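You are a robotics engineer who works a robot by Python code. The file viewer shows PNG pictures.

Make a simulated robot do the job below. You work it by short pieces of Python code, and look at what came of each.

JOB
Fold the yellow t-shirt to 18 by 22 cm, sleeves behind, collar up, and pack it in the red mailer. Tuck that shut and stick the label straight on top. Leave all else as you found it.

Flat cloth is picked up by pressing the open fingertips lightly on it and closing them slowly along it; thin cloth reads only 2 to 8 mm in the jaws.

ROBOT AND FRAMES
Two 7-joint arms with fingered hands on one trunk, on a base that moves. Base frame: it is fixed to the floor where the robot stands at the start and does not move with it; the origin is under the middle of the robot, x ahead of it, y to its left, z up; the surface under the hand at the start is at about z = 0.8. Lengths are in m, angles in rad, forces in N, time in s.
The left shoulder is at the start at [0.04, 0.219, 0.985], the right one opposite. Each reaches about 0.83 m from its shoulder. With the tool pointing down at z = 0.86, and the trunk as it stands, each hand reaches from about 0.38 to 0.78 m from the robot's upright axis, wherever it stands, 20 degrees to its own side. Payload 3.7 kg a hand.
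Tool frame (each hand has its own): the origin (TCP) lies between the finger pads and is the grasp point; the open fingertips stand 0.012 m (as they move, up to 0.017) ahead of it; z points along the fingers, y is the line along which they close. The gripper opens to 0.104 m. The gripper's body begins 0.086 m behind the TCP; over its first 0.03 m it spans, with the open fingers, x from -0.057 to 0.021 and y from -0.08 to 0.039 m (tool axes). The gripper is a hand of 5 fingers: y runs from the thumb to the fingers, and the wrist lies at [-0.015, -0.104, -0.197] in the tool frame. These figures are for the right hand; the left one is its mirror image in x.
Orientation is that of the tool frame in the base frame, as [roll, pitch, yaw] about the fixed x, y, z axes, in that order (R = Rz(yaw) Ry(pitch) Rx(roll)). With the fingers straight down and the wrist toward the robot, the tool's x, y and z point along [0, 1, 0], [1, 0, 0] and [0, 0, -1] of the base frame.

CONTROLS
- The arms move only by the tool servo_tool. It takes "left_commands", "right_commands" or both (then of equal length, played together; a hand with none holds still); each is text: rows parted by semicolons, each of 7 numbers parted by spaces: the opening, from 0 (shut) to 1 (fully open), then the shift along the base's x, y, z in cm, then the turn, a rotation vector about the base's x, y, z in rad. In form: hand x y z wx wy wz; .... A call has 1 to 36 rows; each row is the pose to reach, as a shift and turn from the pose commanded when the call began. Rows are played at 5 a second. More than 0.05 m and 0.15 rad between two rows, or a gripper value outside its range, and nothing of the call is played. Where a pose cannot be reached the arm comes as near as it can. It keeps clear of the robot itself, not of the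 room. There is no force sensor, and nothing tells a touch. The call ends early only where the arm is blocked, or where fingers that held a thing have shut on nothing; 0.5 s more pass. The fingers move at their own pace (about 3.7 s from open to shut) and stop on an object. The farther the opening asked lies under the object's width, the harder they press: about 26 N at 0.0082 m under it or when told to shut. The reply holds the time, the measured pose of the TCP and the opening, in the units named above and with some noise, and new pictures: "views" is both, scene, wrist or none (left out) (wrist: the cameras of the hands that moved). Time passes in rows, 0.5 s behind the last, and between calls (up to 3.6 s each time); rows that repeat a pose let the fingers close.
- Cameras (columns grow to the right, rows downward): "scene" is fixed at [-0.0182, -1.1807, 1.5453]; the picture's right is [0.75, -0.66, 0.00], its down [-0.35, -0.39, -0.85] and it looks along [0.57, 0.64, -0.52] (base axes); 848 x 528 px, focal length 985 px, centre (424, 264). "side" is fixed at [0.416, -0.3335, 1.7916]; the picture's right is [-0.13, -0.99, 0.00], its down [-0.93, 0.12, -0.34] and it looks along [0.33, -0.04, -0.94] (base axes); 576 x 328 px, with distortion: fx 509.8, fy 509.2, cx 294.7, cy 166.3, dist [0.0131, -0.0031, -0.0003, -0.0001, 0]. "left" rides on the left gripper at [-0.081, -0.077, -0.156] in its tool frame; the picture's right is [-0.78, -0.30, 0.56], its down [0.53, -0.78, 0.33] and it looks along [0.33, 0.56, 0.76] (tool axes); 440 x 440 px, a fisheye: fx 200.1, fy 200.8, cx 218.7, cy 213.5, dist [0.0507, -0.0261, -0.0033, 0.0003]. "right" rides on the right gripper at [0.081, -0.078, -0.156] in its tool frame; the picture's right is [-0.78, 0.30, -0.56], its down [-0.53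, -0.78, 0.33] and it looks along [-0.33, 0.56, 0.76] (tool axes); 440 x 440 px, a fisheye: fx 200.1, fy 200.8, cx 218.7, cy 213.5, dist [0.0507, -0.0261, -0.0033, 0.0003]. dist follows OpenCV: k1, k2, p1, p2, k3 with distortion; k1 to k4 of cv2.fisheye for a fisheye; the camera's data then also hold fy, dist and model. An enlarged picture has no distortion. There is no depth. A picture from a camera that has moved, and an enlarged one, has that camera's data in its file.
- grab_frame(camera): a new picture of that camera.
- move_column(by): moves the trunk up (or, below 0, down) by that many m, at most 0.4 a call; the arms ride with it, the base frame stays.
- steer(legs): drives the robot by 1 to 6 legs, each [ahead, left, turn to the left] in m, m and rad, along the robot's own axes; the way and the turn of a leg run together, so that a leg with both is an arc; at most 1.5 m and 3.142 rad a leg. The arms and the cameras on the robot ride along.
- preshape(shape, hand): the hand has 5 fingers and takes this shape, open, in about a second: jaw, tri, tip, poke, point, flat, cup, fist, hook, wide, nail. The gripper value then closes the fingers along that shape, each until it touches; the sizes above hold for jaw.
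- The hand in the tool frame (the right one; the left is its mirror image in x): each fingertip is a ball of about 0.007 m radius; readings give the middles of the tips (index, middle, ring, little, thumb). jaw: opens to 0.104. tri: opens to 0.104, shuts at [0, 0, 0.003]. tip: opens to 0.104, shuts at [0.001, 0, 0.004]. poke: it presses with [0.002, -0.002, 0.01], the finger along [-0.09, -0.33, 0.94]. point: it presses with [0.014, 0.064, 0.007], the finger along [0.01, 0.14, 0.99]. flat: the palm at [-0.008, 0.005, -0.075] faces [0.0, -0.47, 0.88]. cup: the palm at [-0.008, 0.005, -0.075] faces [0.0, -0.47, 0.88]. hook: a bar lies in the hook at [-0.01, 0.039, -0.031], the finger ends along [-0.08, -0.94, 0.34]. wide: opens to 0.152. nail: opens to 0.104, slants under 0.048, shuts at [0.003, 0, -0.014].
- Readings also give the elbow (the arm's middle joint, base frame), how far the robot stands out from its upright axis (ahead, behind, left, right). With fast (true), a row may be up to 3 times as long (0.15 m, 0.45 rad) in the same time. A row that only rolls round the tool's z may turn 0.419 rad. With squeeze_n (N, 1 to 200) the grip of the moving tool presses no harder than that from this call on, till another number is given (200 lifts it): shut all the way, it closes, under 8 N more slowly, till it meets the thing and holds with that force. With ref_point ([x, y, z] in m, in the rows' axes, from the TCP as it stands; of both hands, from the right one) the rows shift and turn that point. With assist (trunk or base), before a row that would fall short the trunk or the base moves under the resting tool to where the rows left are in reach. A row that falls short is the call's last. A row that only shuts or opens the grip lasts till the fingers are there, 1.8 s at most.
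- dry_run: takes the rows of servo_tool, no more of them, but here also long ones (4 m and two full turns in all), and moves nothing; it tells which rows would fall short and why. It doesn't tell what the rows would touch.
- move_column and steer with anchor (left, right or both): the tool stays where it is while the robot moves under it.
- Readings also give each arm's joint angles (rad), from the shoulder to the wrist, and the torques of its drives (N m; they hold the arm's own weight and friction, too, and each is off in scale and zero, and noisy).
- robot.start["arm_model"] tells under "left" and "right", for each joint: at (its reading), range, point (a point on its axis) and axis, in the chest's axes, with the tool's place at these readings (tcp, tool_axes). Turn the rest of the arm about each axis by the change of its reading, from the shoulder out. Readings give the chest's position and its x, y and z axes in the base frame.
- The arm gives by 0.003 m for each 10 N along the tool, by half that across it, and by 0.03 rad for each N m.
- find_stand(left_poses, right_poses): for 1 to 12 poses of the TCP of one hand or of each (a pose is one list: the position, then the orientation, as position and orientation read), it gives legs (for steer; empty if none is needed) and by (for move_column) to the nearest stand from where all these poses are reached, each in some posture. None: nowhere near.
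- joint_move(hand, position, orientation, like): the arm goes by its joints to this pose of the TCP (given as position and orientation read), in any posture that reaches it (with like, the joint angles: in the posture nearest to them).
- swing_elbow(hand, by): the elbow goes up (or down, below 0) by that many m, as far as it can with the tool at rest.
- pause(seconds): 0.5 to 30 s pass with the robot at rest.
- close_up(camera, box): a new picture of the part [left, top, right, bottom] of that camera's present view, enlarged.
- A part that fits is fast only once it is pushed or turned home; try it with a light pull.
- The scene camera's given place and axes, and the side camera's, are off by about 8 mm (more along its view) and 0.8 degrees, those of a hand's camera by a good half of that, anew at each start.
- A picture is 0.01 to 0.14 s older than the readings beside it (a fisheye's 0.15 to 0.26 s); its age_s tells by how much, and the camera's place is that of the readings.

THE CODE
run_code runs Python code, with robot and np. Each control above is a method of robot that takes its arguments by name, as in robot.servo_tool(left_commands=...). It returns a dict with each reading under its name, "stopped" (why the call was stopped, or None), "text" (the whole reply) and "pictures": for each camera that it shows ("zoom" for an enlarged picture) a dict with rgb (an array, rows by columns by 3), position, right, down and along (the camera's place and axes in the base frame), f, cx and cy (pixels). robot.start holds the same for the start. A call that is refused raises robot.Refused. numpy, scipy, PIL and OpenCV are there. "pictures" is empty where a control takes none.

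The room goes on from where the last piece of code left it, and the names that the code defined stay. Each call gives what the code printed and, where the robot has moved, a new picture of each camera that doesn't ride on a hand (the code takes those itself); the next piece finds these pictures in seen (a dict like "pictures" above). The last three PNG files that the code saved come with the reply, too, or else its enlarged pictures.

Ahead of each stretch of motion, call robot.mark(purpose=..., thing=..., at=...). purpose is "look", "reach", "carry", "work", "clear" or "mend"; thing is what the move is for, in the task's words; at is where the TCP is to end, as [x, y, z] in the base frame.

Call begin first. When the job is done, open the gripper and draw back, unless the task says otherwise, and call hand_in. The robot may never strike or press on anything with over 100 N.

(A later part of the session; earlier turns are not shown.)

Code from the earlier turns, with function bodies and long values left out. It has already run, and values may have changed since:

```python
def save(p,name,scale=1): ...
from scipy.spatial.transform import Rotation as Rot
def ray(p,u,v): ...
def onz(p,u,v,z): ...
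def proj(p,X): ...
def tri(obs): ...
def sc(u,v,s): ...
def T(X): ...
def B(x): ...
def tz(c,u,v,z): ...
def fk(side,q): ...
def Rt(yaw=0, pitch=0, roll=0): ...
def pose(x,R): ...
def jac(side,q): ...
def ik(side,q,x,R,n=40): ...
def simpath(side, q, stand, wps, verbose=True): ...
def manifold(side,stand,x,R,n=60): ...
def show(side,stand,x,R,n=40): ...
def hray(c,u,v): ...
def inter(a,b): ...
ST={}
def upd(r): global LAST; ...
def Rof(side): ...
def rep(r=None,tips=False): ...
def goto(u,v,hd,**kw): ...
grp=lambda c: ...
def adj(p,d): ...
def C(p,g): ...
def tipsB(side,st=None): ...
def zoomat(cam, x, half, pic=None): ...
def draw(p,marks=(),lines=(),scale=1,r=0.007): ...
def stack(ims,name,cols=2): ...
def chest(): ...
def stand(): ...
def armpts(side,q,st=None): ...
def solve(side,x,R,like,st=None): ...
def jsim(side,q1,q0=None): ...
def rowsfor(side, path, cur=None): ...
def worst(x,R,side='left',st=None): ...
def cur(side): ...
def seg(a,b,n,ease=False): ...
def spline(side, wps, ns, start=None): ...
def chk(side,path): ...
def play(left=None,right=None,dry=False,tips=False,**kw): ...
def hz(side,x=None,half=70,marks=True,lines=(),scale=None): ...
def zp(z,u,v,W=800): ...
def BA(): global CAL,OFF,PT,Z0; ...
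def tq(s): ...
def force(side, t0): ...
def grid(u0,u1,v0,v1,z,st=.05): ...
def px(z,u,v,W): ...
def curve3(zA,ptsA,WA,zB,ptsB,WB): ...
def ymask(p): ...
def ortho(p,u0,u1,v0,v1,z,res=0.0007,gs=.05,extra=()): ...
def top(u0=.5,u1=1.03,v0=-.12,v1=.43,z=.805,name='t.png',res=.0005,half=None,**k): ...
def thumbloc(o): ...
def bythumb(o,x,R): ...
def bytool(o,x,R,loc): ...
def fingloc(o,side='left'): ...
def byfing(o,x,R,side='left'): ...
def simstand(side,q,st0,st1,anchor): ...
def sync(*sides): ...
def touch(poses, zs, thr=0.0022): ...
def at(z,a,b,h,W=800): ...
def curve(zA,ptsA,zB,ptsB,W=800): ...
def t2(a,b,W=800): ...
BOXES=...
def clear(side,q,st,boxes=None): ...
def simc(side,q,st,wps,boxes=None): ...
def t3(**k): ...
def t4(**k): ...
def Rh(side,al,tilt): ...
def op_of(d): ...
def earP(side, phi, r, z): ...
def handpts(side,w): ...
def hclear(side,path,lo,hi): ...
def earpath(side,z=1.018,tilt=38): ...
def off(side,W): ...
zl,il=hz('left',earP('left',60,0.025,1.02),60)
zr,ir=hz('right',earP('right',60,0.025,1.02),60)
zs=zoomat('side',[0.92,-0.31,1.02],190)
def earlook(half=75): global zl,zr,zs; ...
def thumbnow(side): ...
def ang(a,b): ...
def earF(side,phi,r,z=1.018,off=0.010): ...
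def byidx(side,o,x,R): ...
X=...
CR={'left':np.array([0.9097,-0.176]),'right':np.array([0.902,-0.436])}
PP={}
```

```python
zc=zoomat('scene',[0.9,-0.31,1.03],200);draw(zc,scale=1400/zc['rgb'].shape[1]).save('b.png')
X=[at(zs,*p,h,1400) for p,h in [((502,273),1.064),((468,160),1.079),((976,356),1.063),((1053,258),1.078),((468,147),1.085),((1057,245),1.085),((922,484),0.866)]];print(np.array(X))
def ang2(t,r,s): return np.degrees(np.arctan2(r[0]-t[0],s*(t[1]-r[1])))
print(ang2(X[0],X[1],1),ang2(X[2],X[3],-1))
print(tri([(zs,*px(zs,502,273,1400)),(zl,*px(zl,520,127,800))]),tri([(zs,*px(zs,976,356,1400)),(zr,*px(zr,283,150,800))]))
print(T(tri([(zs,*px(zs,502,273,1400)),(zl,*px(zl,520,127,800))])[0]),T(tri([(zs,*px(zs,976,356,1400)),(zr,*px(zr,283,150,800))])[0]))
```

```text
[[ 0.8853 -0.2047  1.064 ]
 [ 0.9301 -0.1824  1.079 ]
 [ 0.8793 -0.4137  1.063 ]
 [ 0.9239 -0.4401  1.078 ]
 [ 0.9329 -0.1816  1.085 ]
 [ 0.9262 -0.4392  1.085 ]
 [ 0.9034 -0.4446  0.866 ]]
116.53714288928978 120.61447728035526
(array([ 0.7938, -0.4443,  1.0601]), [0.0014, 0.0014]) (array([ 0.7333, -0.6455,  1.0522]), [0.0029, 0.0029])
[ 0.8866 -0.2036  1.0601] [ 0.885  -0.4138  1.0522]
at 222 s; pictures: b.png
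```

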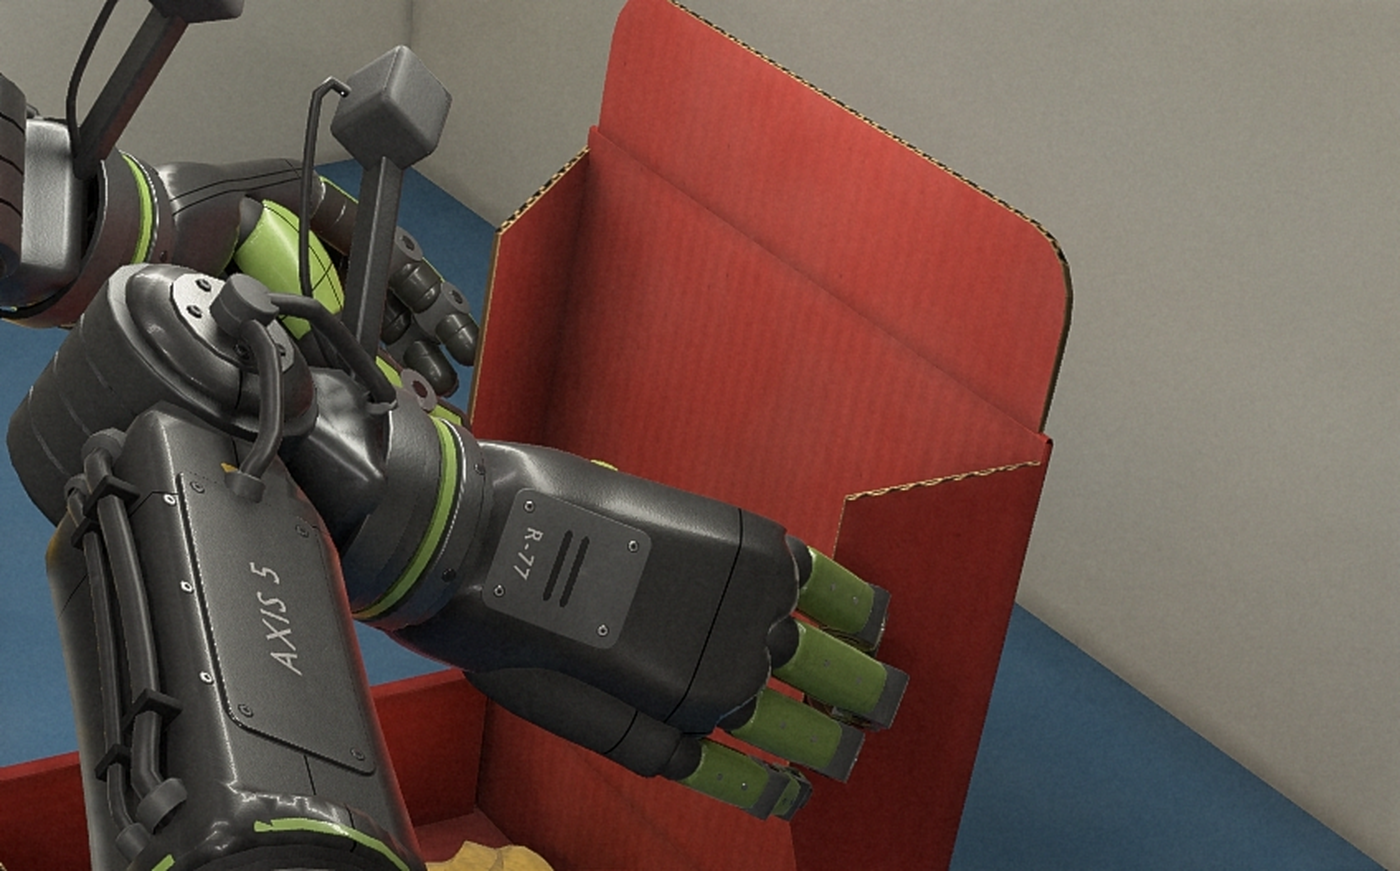

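```python
PP={}
for side,s in(('left',1),('right',-1)):
    o,x,R=cur(side)
    PP[side]=spline(side,[(0.45,x+[-0.008,s*0.022,0],R),(0.45,x+[-0.03,s*0.04,0.012],Rh(side,34,40))],[3,3])
robot.mark(purpose='clear',thing='red mailer (side flaps)',at=[float(a) for a in B(PP['right'][-1][1])])
play(PP['left'],PP['right']);earlook(100)
```

```text
t 224.1 base [ 0.2944 -0.2112] hd 6.3 chest z 1.136 out [0.58, 0.36, 0.31, 0.58]
  left [ 0.8312 -0.1734  1.0294] op 0.0459 elb [0.575 0.058 0.972] q [ 0.99  0.1  -0.93  1.94 -0.02 -1.89  2.08]
  right [ 0.8241 -0.4386  1.0302] op 0.0456 elb [ 0.503 -0.701  1.105] q [ 1.25  1.23 -1.16  2.33  0.56 -1.48  2.44]
   left err mm [-0.9  0.5 -0.3] rot [0.002 0.003 0.003]
   right err mm [-0.3 -0.5  0.5] rot [0.    0.002 0.001]
at 224 s; pictures: scene, side, a.png, b.png
```

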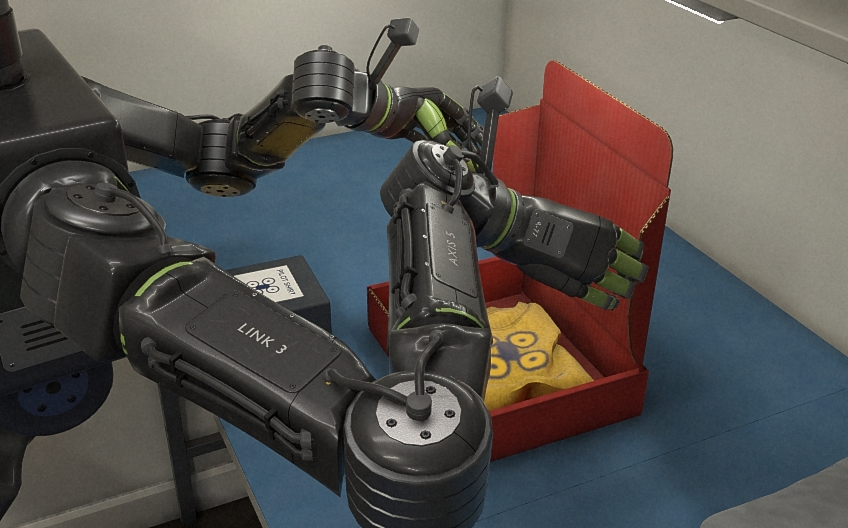

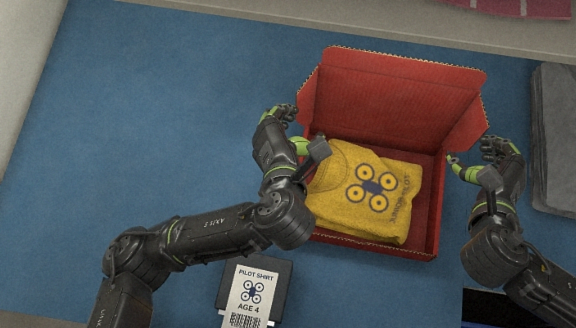

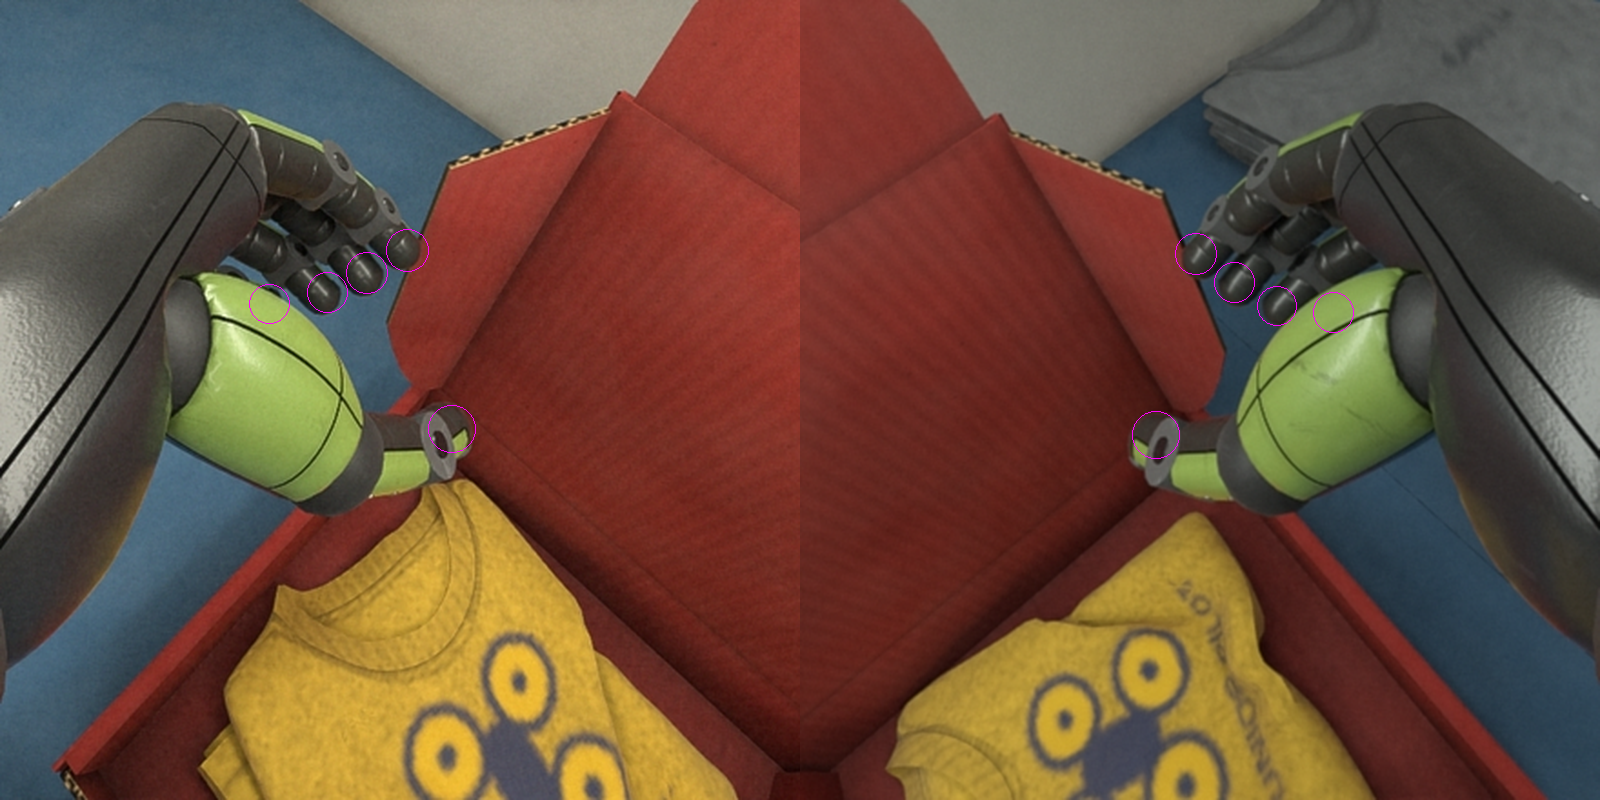

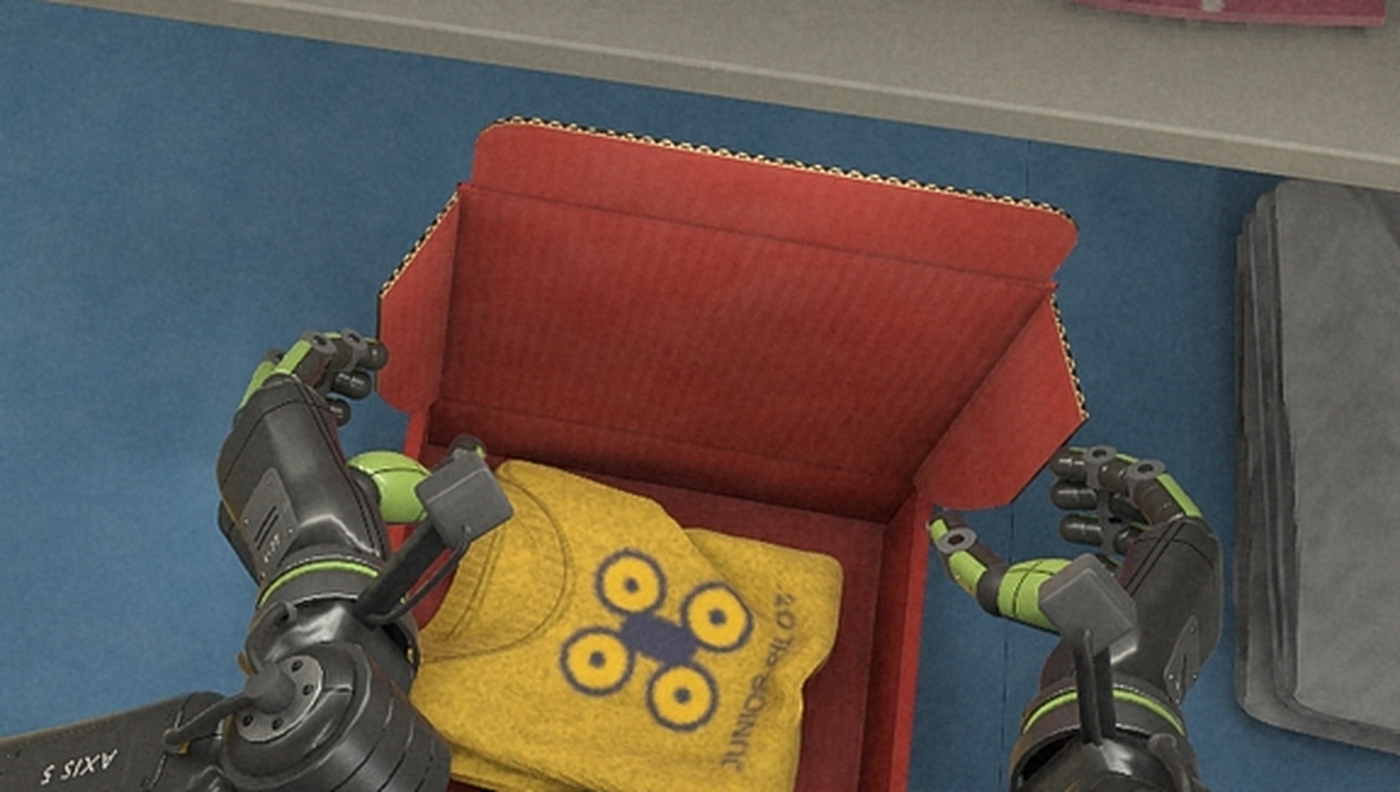

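```python
X=[at(zs,*p,h,1400) for p,h in [((380,297),1.060),((457,194),1.079),((1087,416),1.059),((1053,296),1.078),((461,184),1.086),((1055,284),1.086),((921,490),0.866)]];print(np.array(X))
print(ang2(X[0],X[1],1),ang2(X[2],X[3],-1))
for n,z_,pts,s in(('L',zl,[((447,166),1.06),((610,107),1.079),((440,390),0.866),((62,768),0.866)],1),('R',zr,[((365,195),1.059),((210,130),1.078),((395,415),0.866)],-1)):
    Y=[at(z_,*p,h) for p,h in pts];print(n,np.array(Y),ang2(Y[0],Y[1],s))
# outline of the left ear in the lid's plane, from the first pictures
p0=C(robot.start['pictures']['side'],'D');print([T(x) for x in tipsB('left')])
zt_=top(0.64,0.98,-0.5,-0.1,0.866)
```

```text
[[ 0.867  -0.1533  1.06  ]
 [ 0.9125 -0.18    1.079 ]
 [ 0.8605 -0.4638  1.059 ]
 [ 0.9053 -0.4408  1.078 ]
 [ 0.9135 -0.1813  1.086 ]
 [ 0.9066 -0.4388  1.086 ]
 [ 0.8999 -0.4443  0.866 ]]
59.519267604460424 62.84425228395286
L [[ 0.8668 -0.1502  1.06  ]
 [ 0.9135 -0.1776  1.079 ]
 [ 0.9109 -0.1797  0.866 ]
 [ 0.6899 -0.163   0.866 ]] 59.6150613745234
R [[ 0.8528 -0.4599  1.059 ]
 [ 0.9007 -0.4365  1.078 ]
 [ 0.889  -0.4422  0.866 ]] 63.941381073442656
[array([ 0.853 , -0.1533,  1.031 ]), array([ 0.8441, -0.1458,  1.0185]), array([ 0.8337, -0.1386,  1.0087]), array([ 0.8186, -0.1263,  1.004 ]), array([ 0.8159, -0.2   ,  1.0273])]
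at 224 s; pictures: t.png
```

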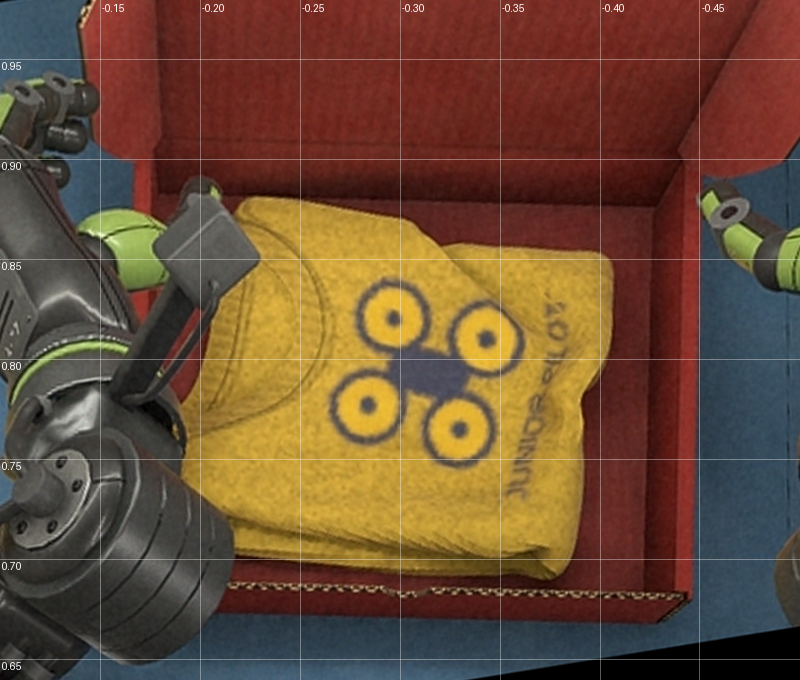

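```python
K=np.array([0.908,-0.308,1.086])
def flapP(phi,r,o=0.0):
    p=np.radians(phi);return K+np.array([-r*np.sin(p)+o*np.cos(p),0,r*np.cos(p)+o*np.sin(p)])
Rr=cur('right')[2]
Rw=[(0.45,[0.80,-0.385,1.10],Rot.from_matrix([Rr,Rt(-1.5,52)]).mean().as_matrix()),(0.45,[0.868,-0.315,1.152],Rt(-1.5,52)),(0.42,[0.904,-0.308,1.146],Rt(-1.5,46)),(0.3,flapP(0,0.041),Rt(-1.5,44))]
Lw=[(0.3,[0.815,-0.135,1.035],Rh('left',55,38)),(0.1,[0.855,-0.115,1.03],Rh('left',78,34))]
pr=spline('right',Rw,[5,5,2,3]);pl=spline('left',Lw,[5,6])
print('R flap',hclear('right',pr,[0.906,-0.44,0.866],[0.91,-0.18,1.145]));print('R ear',hclear('right',pr,[0.853,-0.462,0.9],[0.9,-0.44,1.07]));print('L ear',hclear('left',pl,[0.865,-0.178,0.9],[0.91,-0.149,1.07]))
W2=[(0,flapP(15,0.041),Rt(-1.5,46)),(0,flapP(50,0.041),Rt(-1.5,66)),(0,flapP(88,0.041),Rt(-1.5,76)),byfing(0.4,flapP(140,0.036,0.0095),Rt(-1.5,76),'right')]
q=np.array(ST['right_joint angles']);ql=simc('left',np.array(ST['left_joint angles']),stand(),Lw);print(armpts('left',ql))
for w in Rw+W2:
    q=simc('right',q,stand(),[w],{k:BOXES[k] for k in('disp','box','shelf')});print('    cam',np.round(armpts('right',q)['cam'],2))
play(pl,pr,dry=True)
```

```text
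R flap [np.float64(0.062), np.float64(0.068), np.float64(0.072), np.float64(0.073), np.float64(0.073), np.float64(0.069), np.float64(0.057), np.float64(0.044), np.float64(0.032), np.float64(0.025), np.float64(0.017), np.float64(0.013), np.float64(0.01), np.float64(0.007), np.float64(0.001)]
R ear [np.float64(0.009), np.float64(0.015), np.float64(0.026), np.float64(0.035), np.float64(0.046), np.float64(0.06), np.float64(0.079), np.float64(0.1), np.float64(0.12), np.float64(0.129), np.float64(0.133), np.float64(0.132), np.float64(0.128), np.float64(0.122), np.float64(0.115)]
L ear [np.float64(0.009), np.float64(0.015), np.float64(0.02), np.float64(0.024), np.float64(0.027), np.float64(0.028), np.float64(0.028), np.float64(0.026), np.float64(0.024), np.float64(0.023), np.float64(0.022)]
left [ 0.82 -0.14  1.03] err 0.000 0.00 elb [0.54 0.15 0.96] maxv 0.15 wr [ 0.63 -0.06  1.14] [ 0.9  0.4 -0.7  2.1  0.4 -1.5  1.8]
left [ 0.86 -0.12  1.03] err 0.000 0.00 elb [0.52 0.19 0.98] maxv 0.19 wr [0.72 0.03 1.13] [ 0.9  0.5 -0.7  1.8  0.9 -1.1  1.3]
{'tcp': array([ 0.855, -0.115,  1.03 ]), 'elb': array([0.5207, 0.1872, 0.9752]), 'wr': array([0.717 , 0.0314, 1.128 ]), 'cam': array([ 0.7596, -0.0511,  1.1941]), 'lit': array([ 0.9036, -0.0551,  0.9939]), 'th': array([ 0.7914, -0.1285,  1.03  ])}
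right [ 0.8  -0.38  1.1 ] err 0.000 0.00 elb [ 0.56 -0.67  1.12] maxv -0.67 wr [ 0.59 -0.38  1.18] [ 1.5  1.  -1.3  2.5  0.4 -1.8  2. ]
    cam [ 0.66 -0.3   1.22]
right [ 0.87 -0.32  1.15] err 0.000 0.00 elb [ 0.61 -0.61  1.15] maxv -0.61 wr [ 0.65 -0.32  1.19] [ 1.6  0.8 -1.4  2.2  0.2 -1.5  1.5]
    cam [ 0.7  -0.22  1.19]
right [ 0.9  -0.31  1.15] err 0.000 0.00 elb [ 0.62 -0.6   1.16] maxv -0.60 wr [ 0.69 -0.32  1.21] [ 1.6  0.8 -1.4  2.   0.3 -1.5  1.4]
    cam [ 0.74 -0.21  1.2 ]
right [ 0.91 -0.31  1.13] err 0.000 0.00 elb [ 0.62 -0.6   1.15] maxv -0.60 wr [ 0.7  -0.32  1.2 ] [ 1.6  0.8 -1.4  2.   0.3 -1.4  1.4]
    cam [ 0.74 -0.21  1.19]
right [ 0.9  -0.31  1.13] err 0.000 0.00 elb [ 0.62 -0.6   1.15] maxv -0.60 wr [ 0.68 -0.32  1.19] [ 1.6  0.8 -1.4  2.1  0.2 -1.5  1.4]
    cam [ 0.73 -0.21  1.18]
right [ 0.88 -0.31  1.11] err 0.000 0.00 elb [ 0.61 -0.61  1.11] maxv -0.61 wr [ 0.65 -0.32  1.1 ] [ 1.5  0.8 -1.6  2.2 -0.3 -1.5  1.6]
    cam [ 0.7  -0.21  1.1 ]
right [ 0.87 -0.31  1.09] err 0.000 0.00 elb [ 0.61 -0.6   1.08] maxv -0.60 wr [ 0.65 -0.32  1.03] [ 1.4  0.8 -1.7  2.1 -0.7 -1.6  1.7]
    cam [ 0.69 -0.21  1.05]
right [ 0.87 -0.3   1.04] err 0.000 0.00 elb [ 0.61 -0.59  1.06] maxv -0.59 wr [ 0.65 -0.31  0.98] [ 1.3  0.7 -1.8  2.1 -0.8 -1.6  1.8]
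    cam [ 0.69 -0.21  1.  ]
15 rows {'left': (np.float64(0.012), 0.074), 'right': (np.float64(0.026), 0.126)} ['every row is in reach', 'left fingertips at the last pose, as now bent (base frame): [[0.817, -0.359, 1.032], [0.818, -0.349, 1.018], [0.819, -0.337, 1.007], [0.822, -0.318, 1.001], [0.757, -0.35, 1.028]]'] worst elbow v 0.252
at 224 s; pictures: scene, side
```

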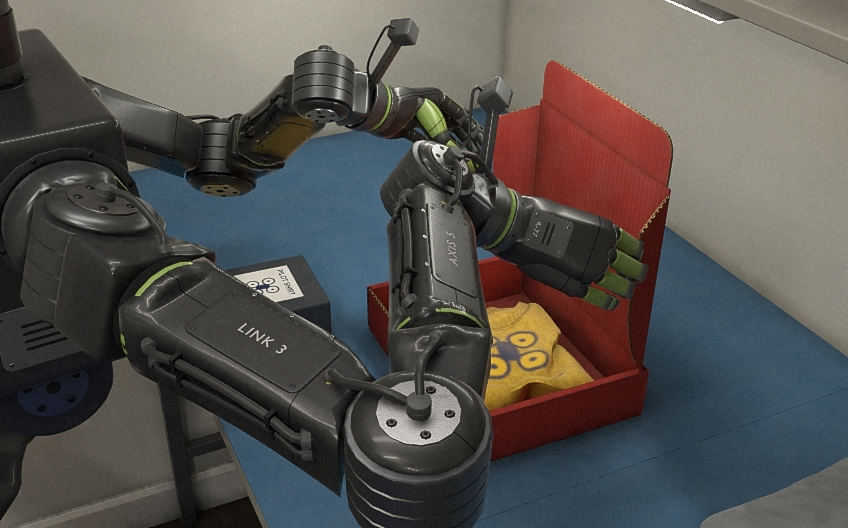

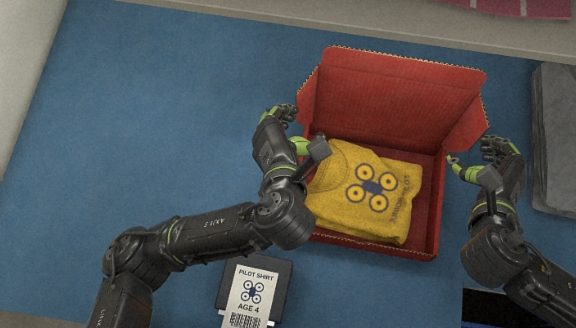

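```python
Rw[0]=(0.45,[0.825,-0.385,1.10],Rw[0][2])
pr=spline('right',Rw,[5,5,2,3]);print(min(hclear('right',pr,[0.853,-0.462,0.9],[0.9,-0.44,1.07])))
robot.mark(purpose='reach',thing='red mailer (tuck flap)',at=[float(a) for a in B(Rw[-1][1])])
play(pl,pr)
zr,ir=hz('right',flapP(0,0.04),70);zl,il=hz('left',flapP(0,0.04),70,marks=False);stack([il,ir],'a.png')
zc=zoomat('scene',flapP(0,0.0),150);draw(zc,list(tipsB('right')),scale=1200/zc['rgb'].shape[1]).save('b.png')
```

```text
-0.003
t 228.2 base [ 0.2944 -0.2112] hd 6.3 chest z 1.1379 out [0.64, 0.36, 0.45, 0.49]
  left [ 0.8547 -0.1141  1.0294] op 0.0098 elb [0.518 0.188 0.977] q [ 0.9   0.54 -0.65  1.82  0.92 -1.05  1.3 ]
  right [ 0.9089 -0.3084  1.1282] op 0.0325 elb [ 0.617 -0.598  1.152] q [ 1.62  0.75 -1.42  2.01  0.29 -1.43  1.39]
   left err mm [-0.3  0.9 -0.6] rot [ 0.004 -0.001  0.001]
   right err mm [ 0.9 -0.4  1.2] rot [-0.001  0.     0.001]
at 228 s; pictures: scene, side, a.png, b.png
```

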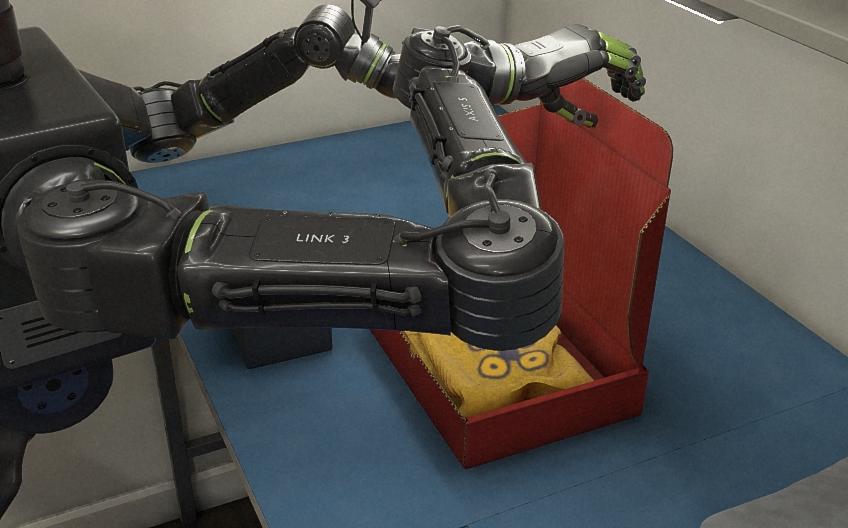

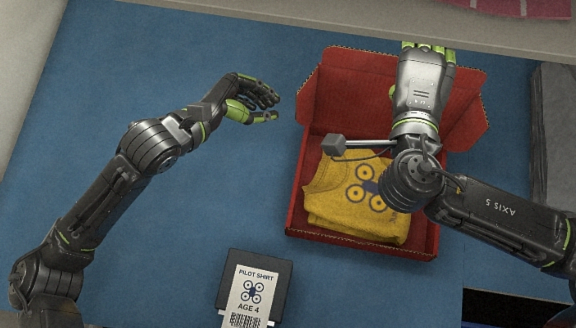

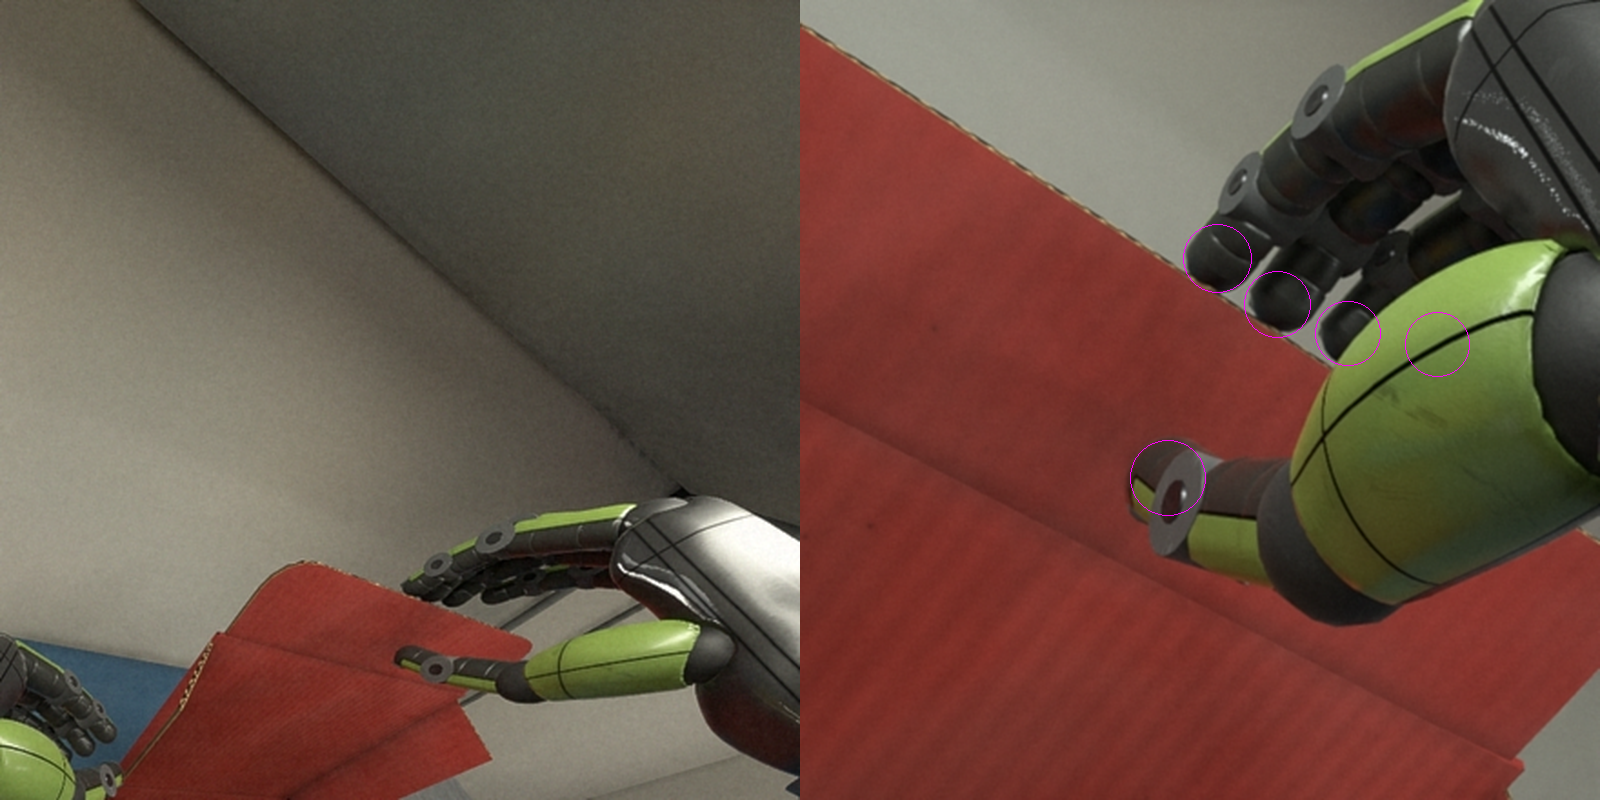

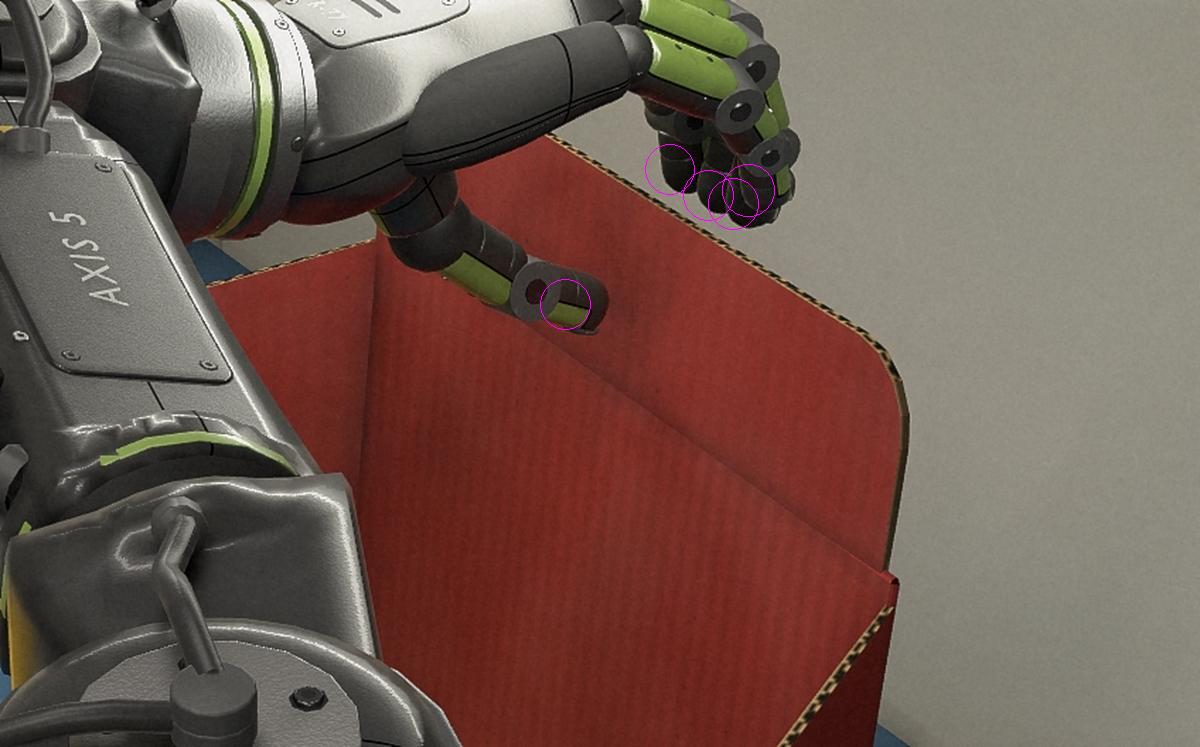

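```python
K=np.array([0.907,-0.308,1.086]);dz=np.array([0,0,1.])
W=[(0.0,flapP(14,0.038),Rt(-1.5,46)),(0.0,flapP(20,0.038)-0.001*dz,Rt(-1.5,50)),(0,flapP(48,0.038)-0.003*dz,Rt(-1.5,68)),(0,flapP(90,0.038)-0.004*dz,Rt(-1.5,78))]
pr=spline('right',W,[6,1,3,4]);print(chk('right',pr))
robot.mark(purpose='work',thing='red mailer (crease the tuck flap)',at=[float(a) for a in B(W[-1][1])])
play(None,pr,tips=True,squeeze_n=14)
def flaplook(x=None):
    global zr,zl,zc
    x=T(ST['right_position']) if x is None else x
    zr,ir=hz('right',x,80);zl,il=hz('left',x,110,marks=False);stack([il,ir],'a.png')
    zc=zoomat('scene',[0.84,-0.34,0.98],230);draw(zc,scale=1200/zc['rgb'].shape[1]).save('b.png')
flaplook()
```

```text
(np.float64(0.008), 0.105)
t 231.4 base [ 0.2944 -0.2112] hd 6.3 chest z 1.1382 out [0.62, 0.36, 0.45, 0.49]
  left [ 0.8545 -0.1147  1.0294] op 0.0098 elb [0.518 0.187 0.977] q [ 0.9   0.53 -0.65  1.81  0.92 -1.05  1.29]
     tips [[-0.0063, 0.0121, 0.0046], [0.0112, 0.0123, 0.0039], [0.0271, 0.0128, -0.0001], [0.0435, 0.0143, -0.0121], [-0.0002, -0.013, 0.0026]] tq [14.09, 4.57, 8.55, 3.71, -0.09, 1.14, -0.19]
  right [ 0.8687 -0.308   1.0887] op 0.0059 elb [ 0.609 -0.602  1.08 ] q [ 1.34  0.77 -1.7   2.1  -0.75 -1.59  1.75]
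     tips [[0.0058, 0.0082, 0.0039], [-0.0107, 0.0082, 0.0047], [-0.0265, 0.0089, 0.0002], [-0.0429, 0.0131, -0.0127], [0.0008, -0.0058, 0.0006]] tq [9.35, 0.94, 2.07, 0.04, 0.7, 0.2, -0.08]
   right err mm [-0.3  0.   6.7] rot [ 0.002 -0.012 -0.001]
at 231 s; pictures: scene, side, a.png, b.png
```

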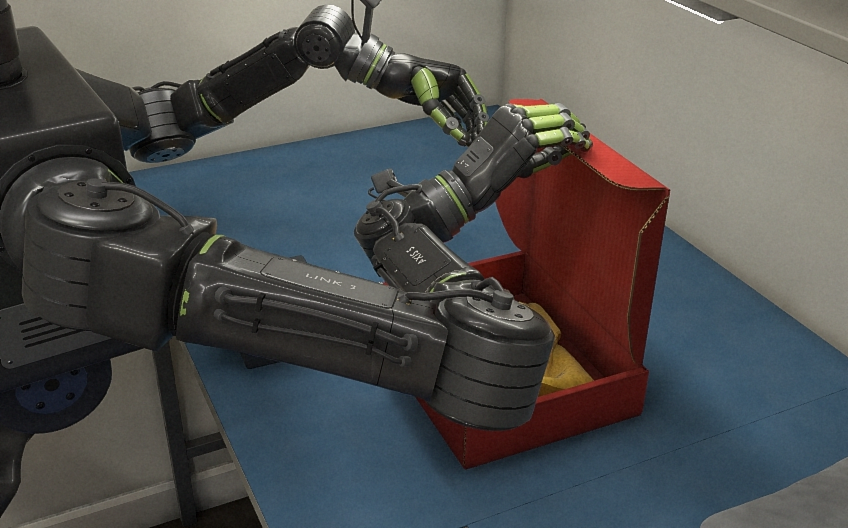

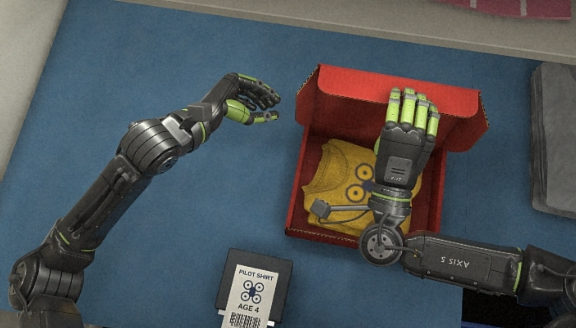

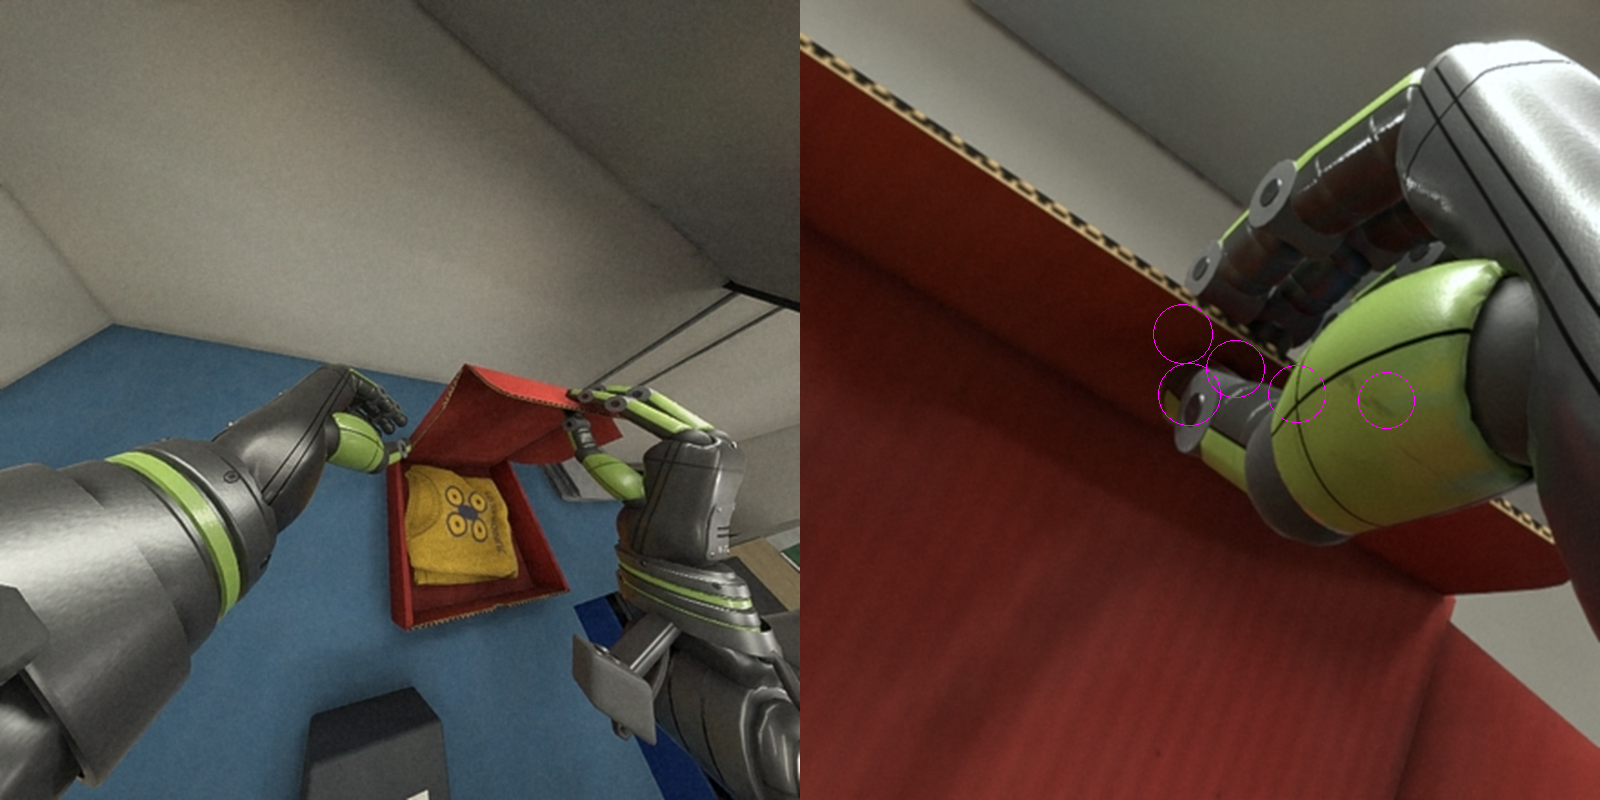

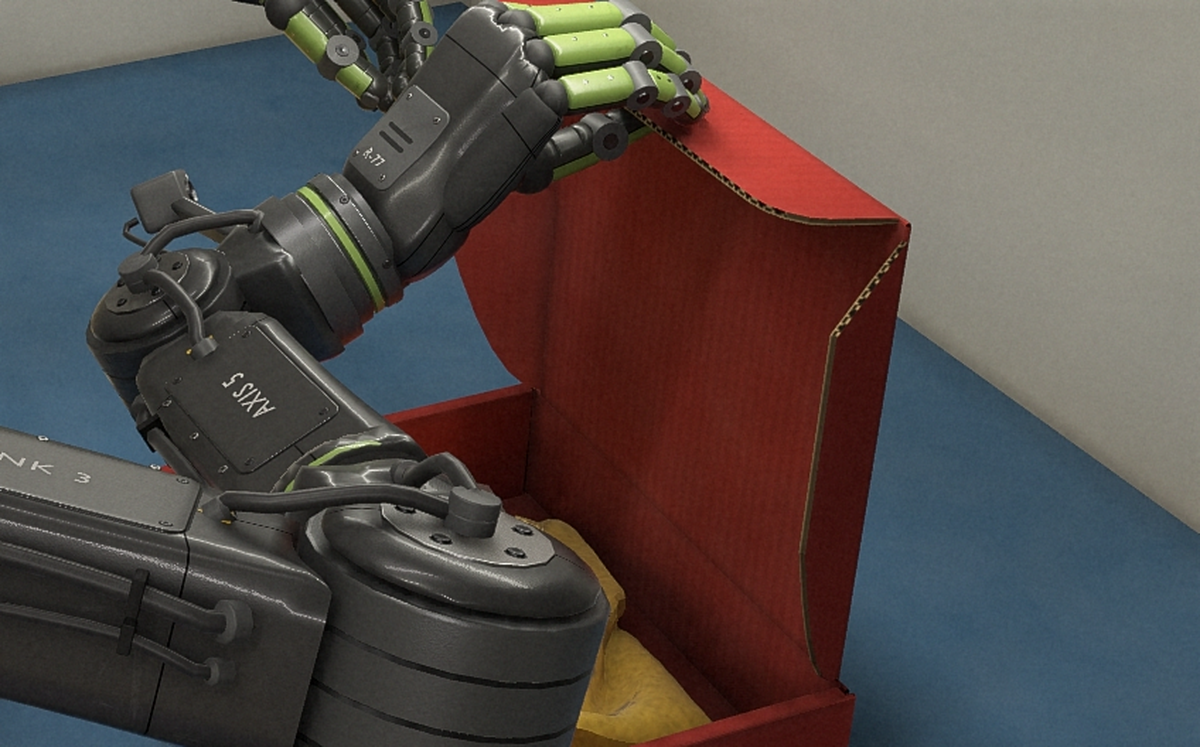

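```python
W=[byfing(o,flapP(p,r,0.0095)-d*dz,Rt(-1.5,pt),'right') for o,p,r,d,pt in((0.08,92,.034,.006,78),(0.17,110,.034,.007,79),(0.27,126,.034,.008,80),(0.33,140,.034,.008,80))]
pr=spline('right',W,[2,2,2,2]);print(chk('right',pr));simc('right',np.array(ST['right_joint angles']),stand(),W[-1:])
play(None,pr,tips=True);flaplook()
```

```text
(np.float64(0.01), 0.009)
right [ 0.87 -0.3   1.03] err 0.000 0.00 elb [ 0.61 -0.59  1.05] maxv -0.59 wr [ 0.66 -0.31  0.97] [ 1.2  0.7 -1.8  2.  -0.9 -1.6  1.8]
t 233.5 base [ 0.2944 -0.2111] hd 6.4 chest z 1.1377 out [0.62, 0.36, 0.45, 0.48]
  left [ 0.8544 -0.1144  1.0296] op 0.0098 elb [0.518 0.187 0.977] q [ 0.9   0.53 -0.65  1.81  0.92 -1.05  1.3 ]
     tips [[-0.0063, 0.0121, 0.0046], [0.0112, 0.0123, 0.0039], [0.0271, 0.0128, -0.0001], [0.0435, 0.0143, -0.0121], [-0.0002, -0.013, 0.0026]] tq [14.54, 4.09, 7.58, 4.21, -0.16, 1.19, -0.14]
  right [ 0.87   -0.3045  1.0393] op 0.0392 elb [ 0.608 -0.591  1.054] q [ 1.24  0.72 -1.77  2.   -0.9  -1.62  1.84]
     tips [[0.0058, 0.0266, 0.003], [-0.0103, 0.0269, 0.0038], [-0.0264, 0.0262, 0.0002], [-0.0431, 0.0265, -0.0132], [-0.0002, -0.0244, 0.0029]] tq [11.51, 1.04, 2.68, 0.47, 0.29, 0.28, -0.07]
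   right err mm [ 0.2 -0.7  4.3] rot [-0.002 -0.008 -0.   ]
at 234 s; pictures: scene, side, a.png, b.png
```

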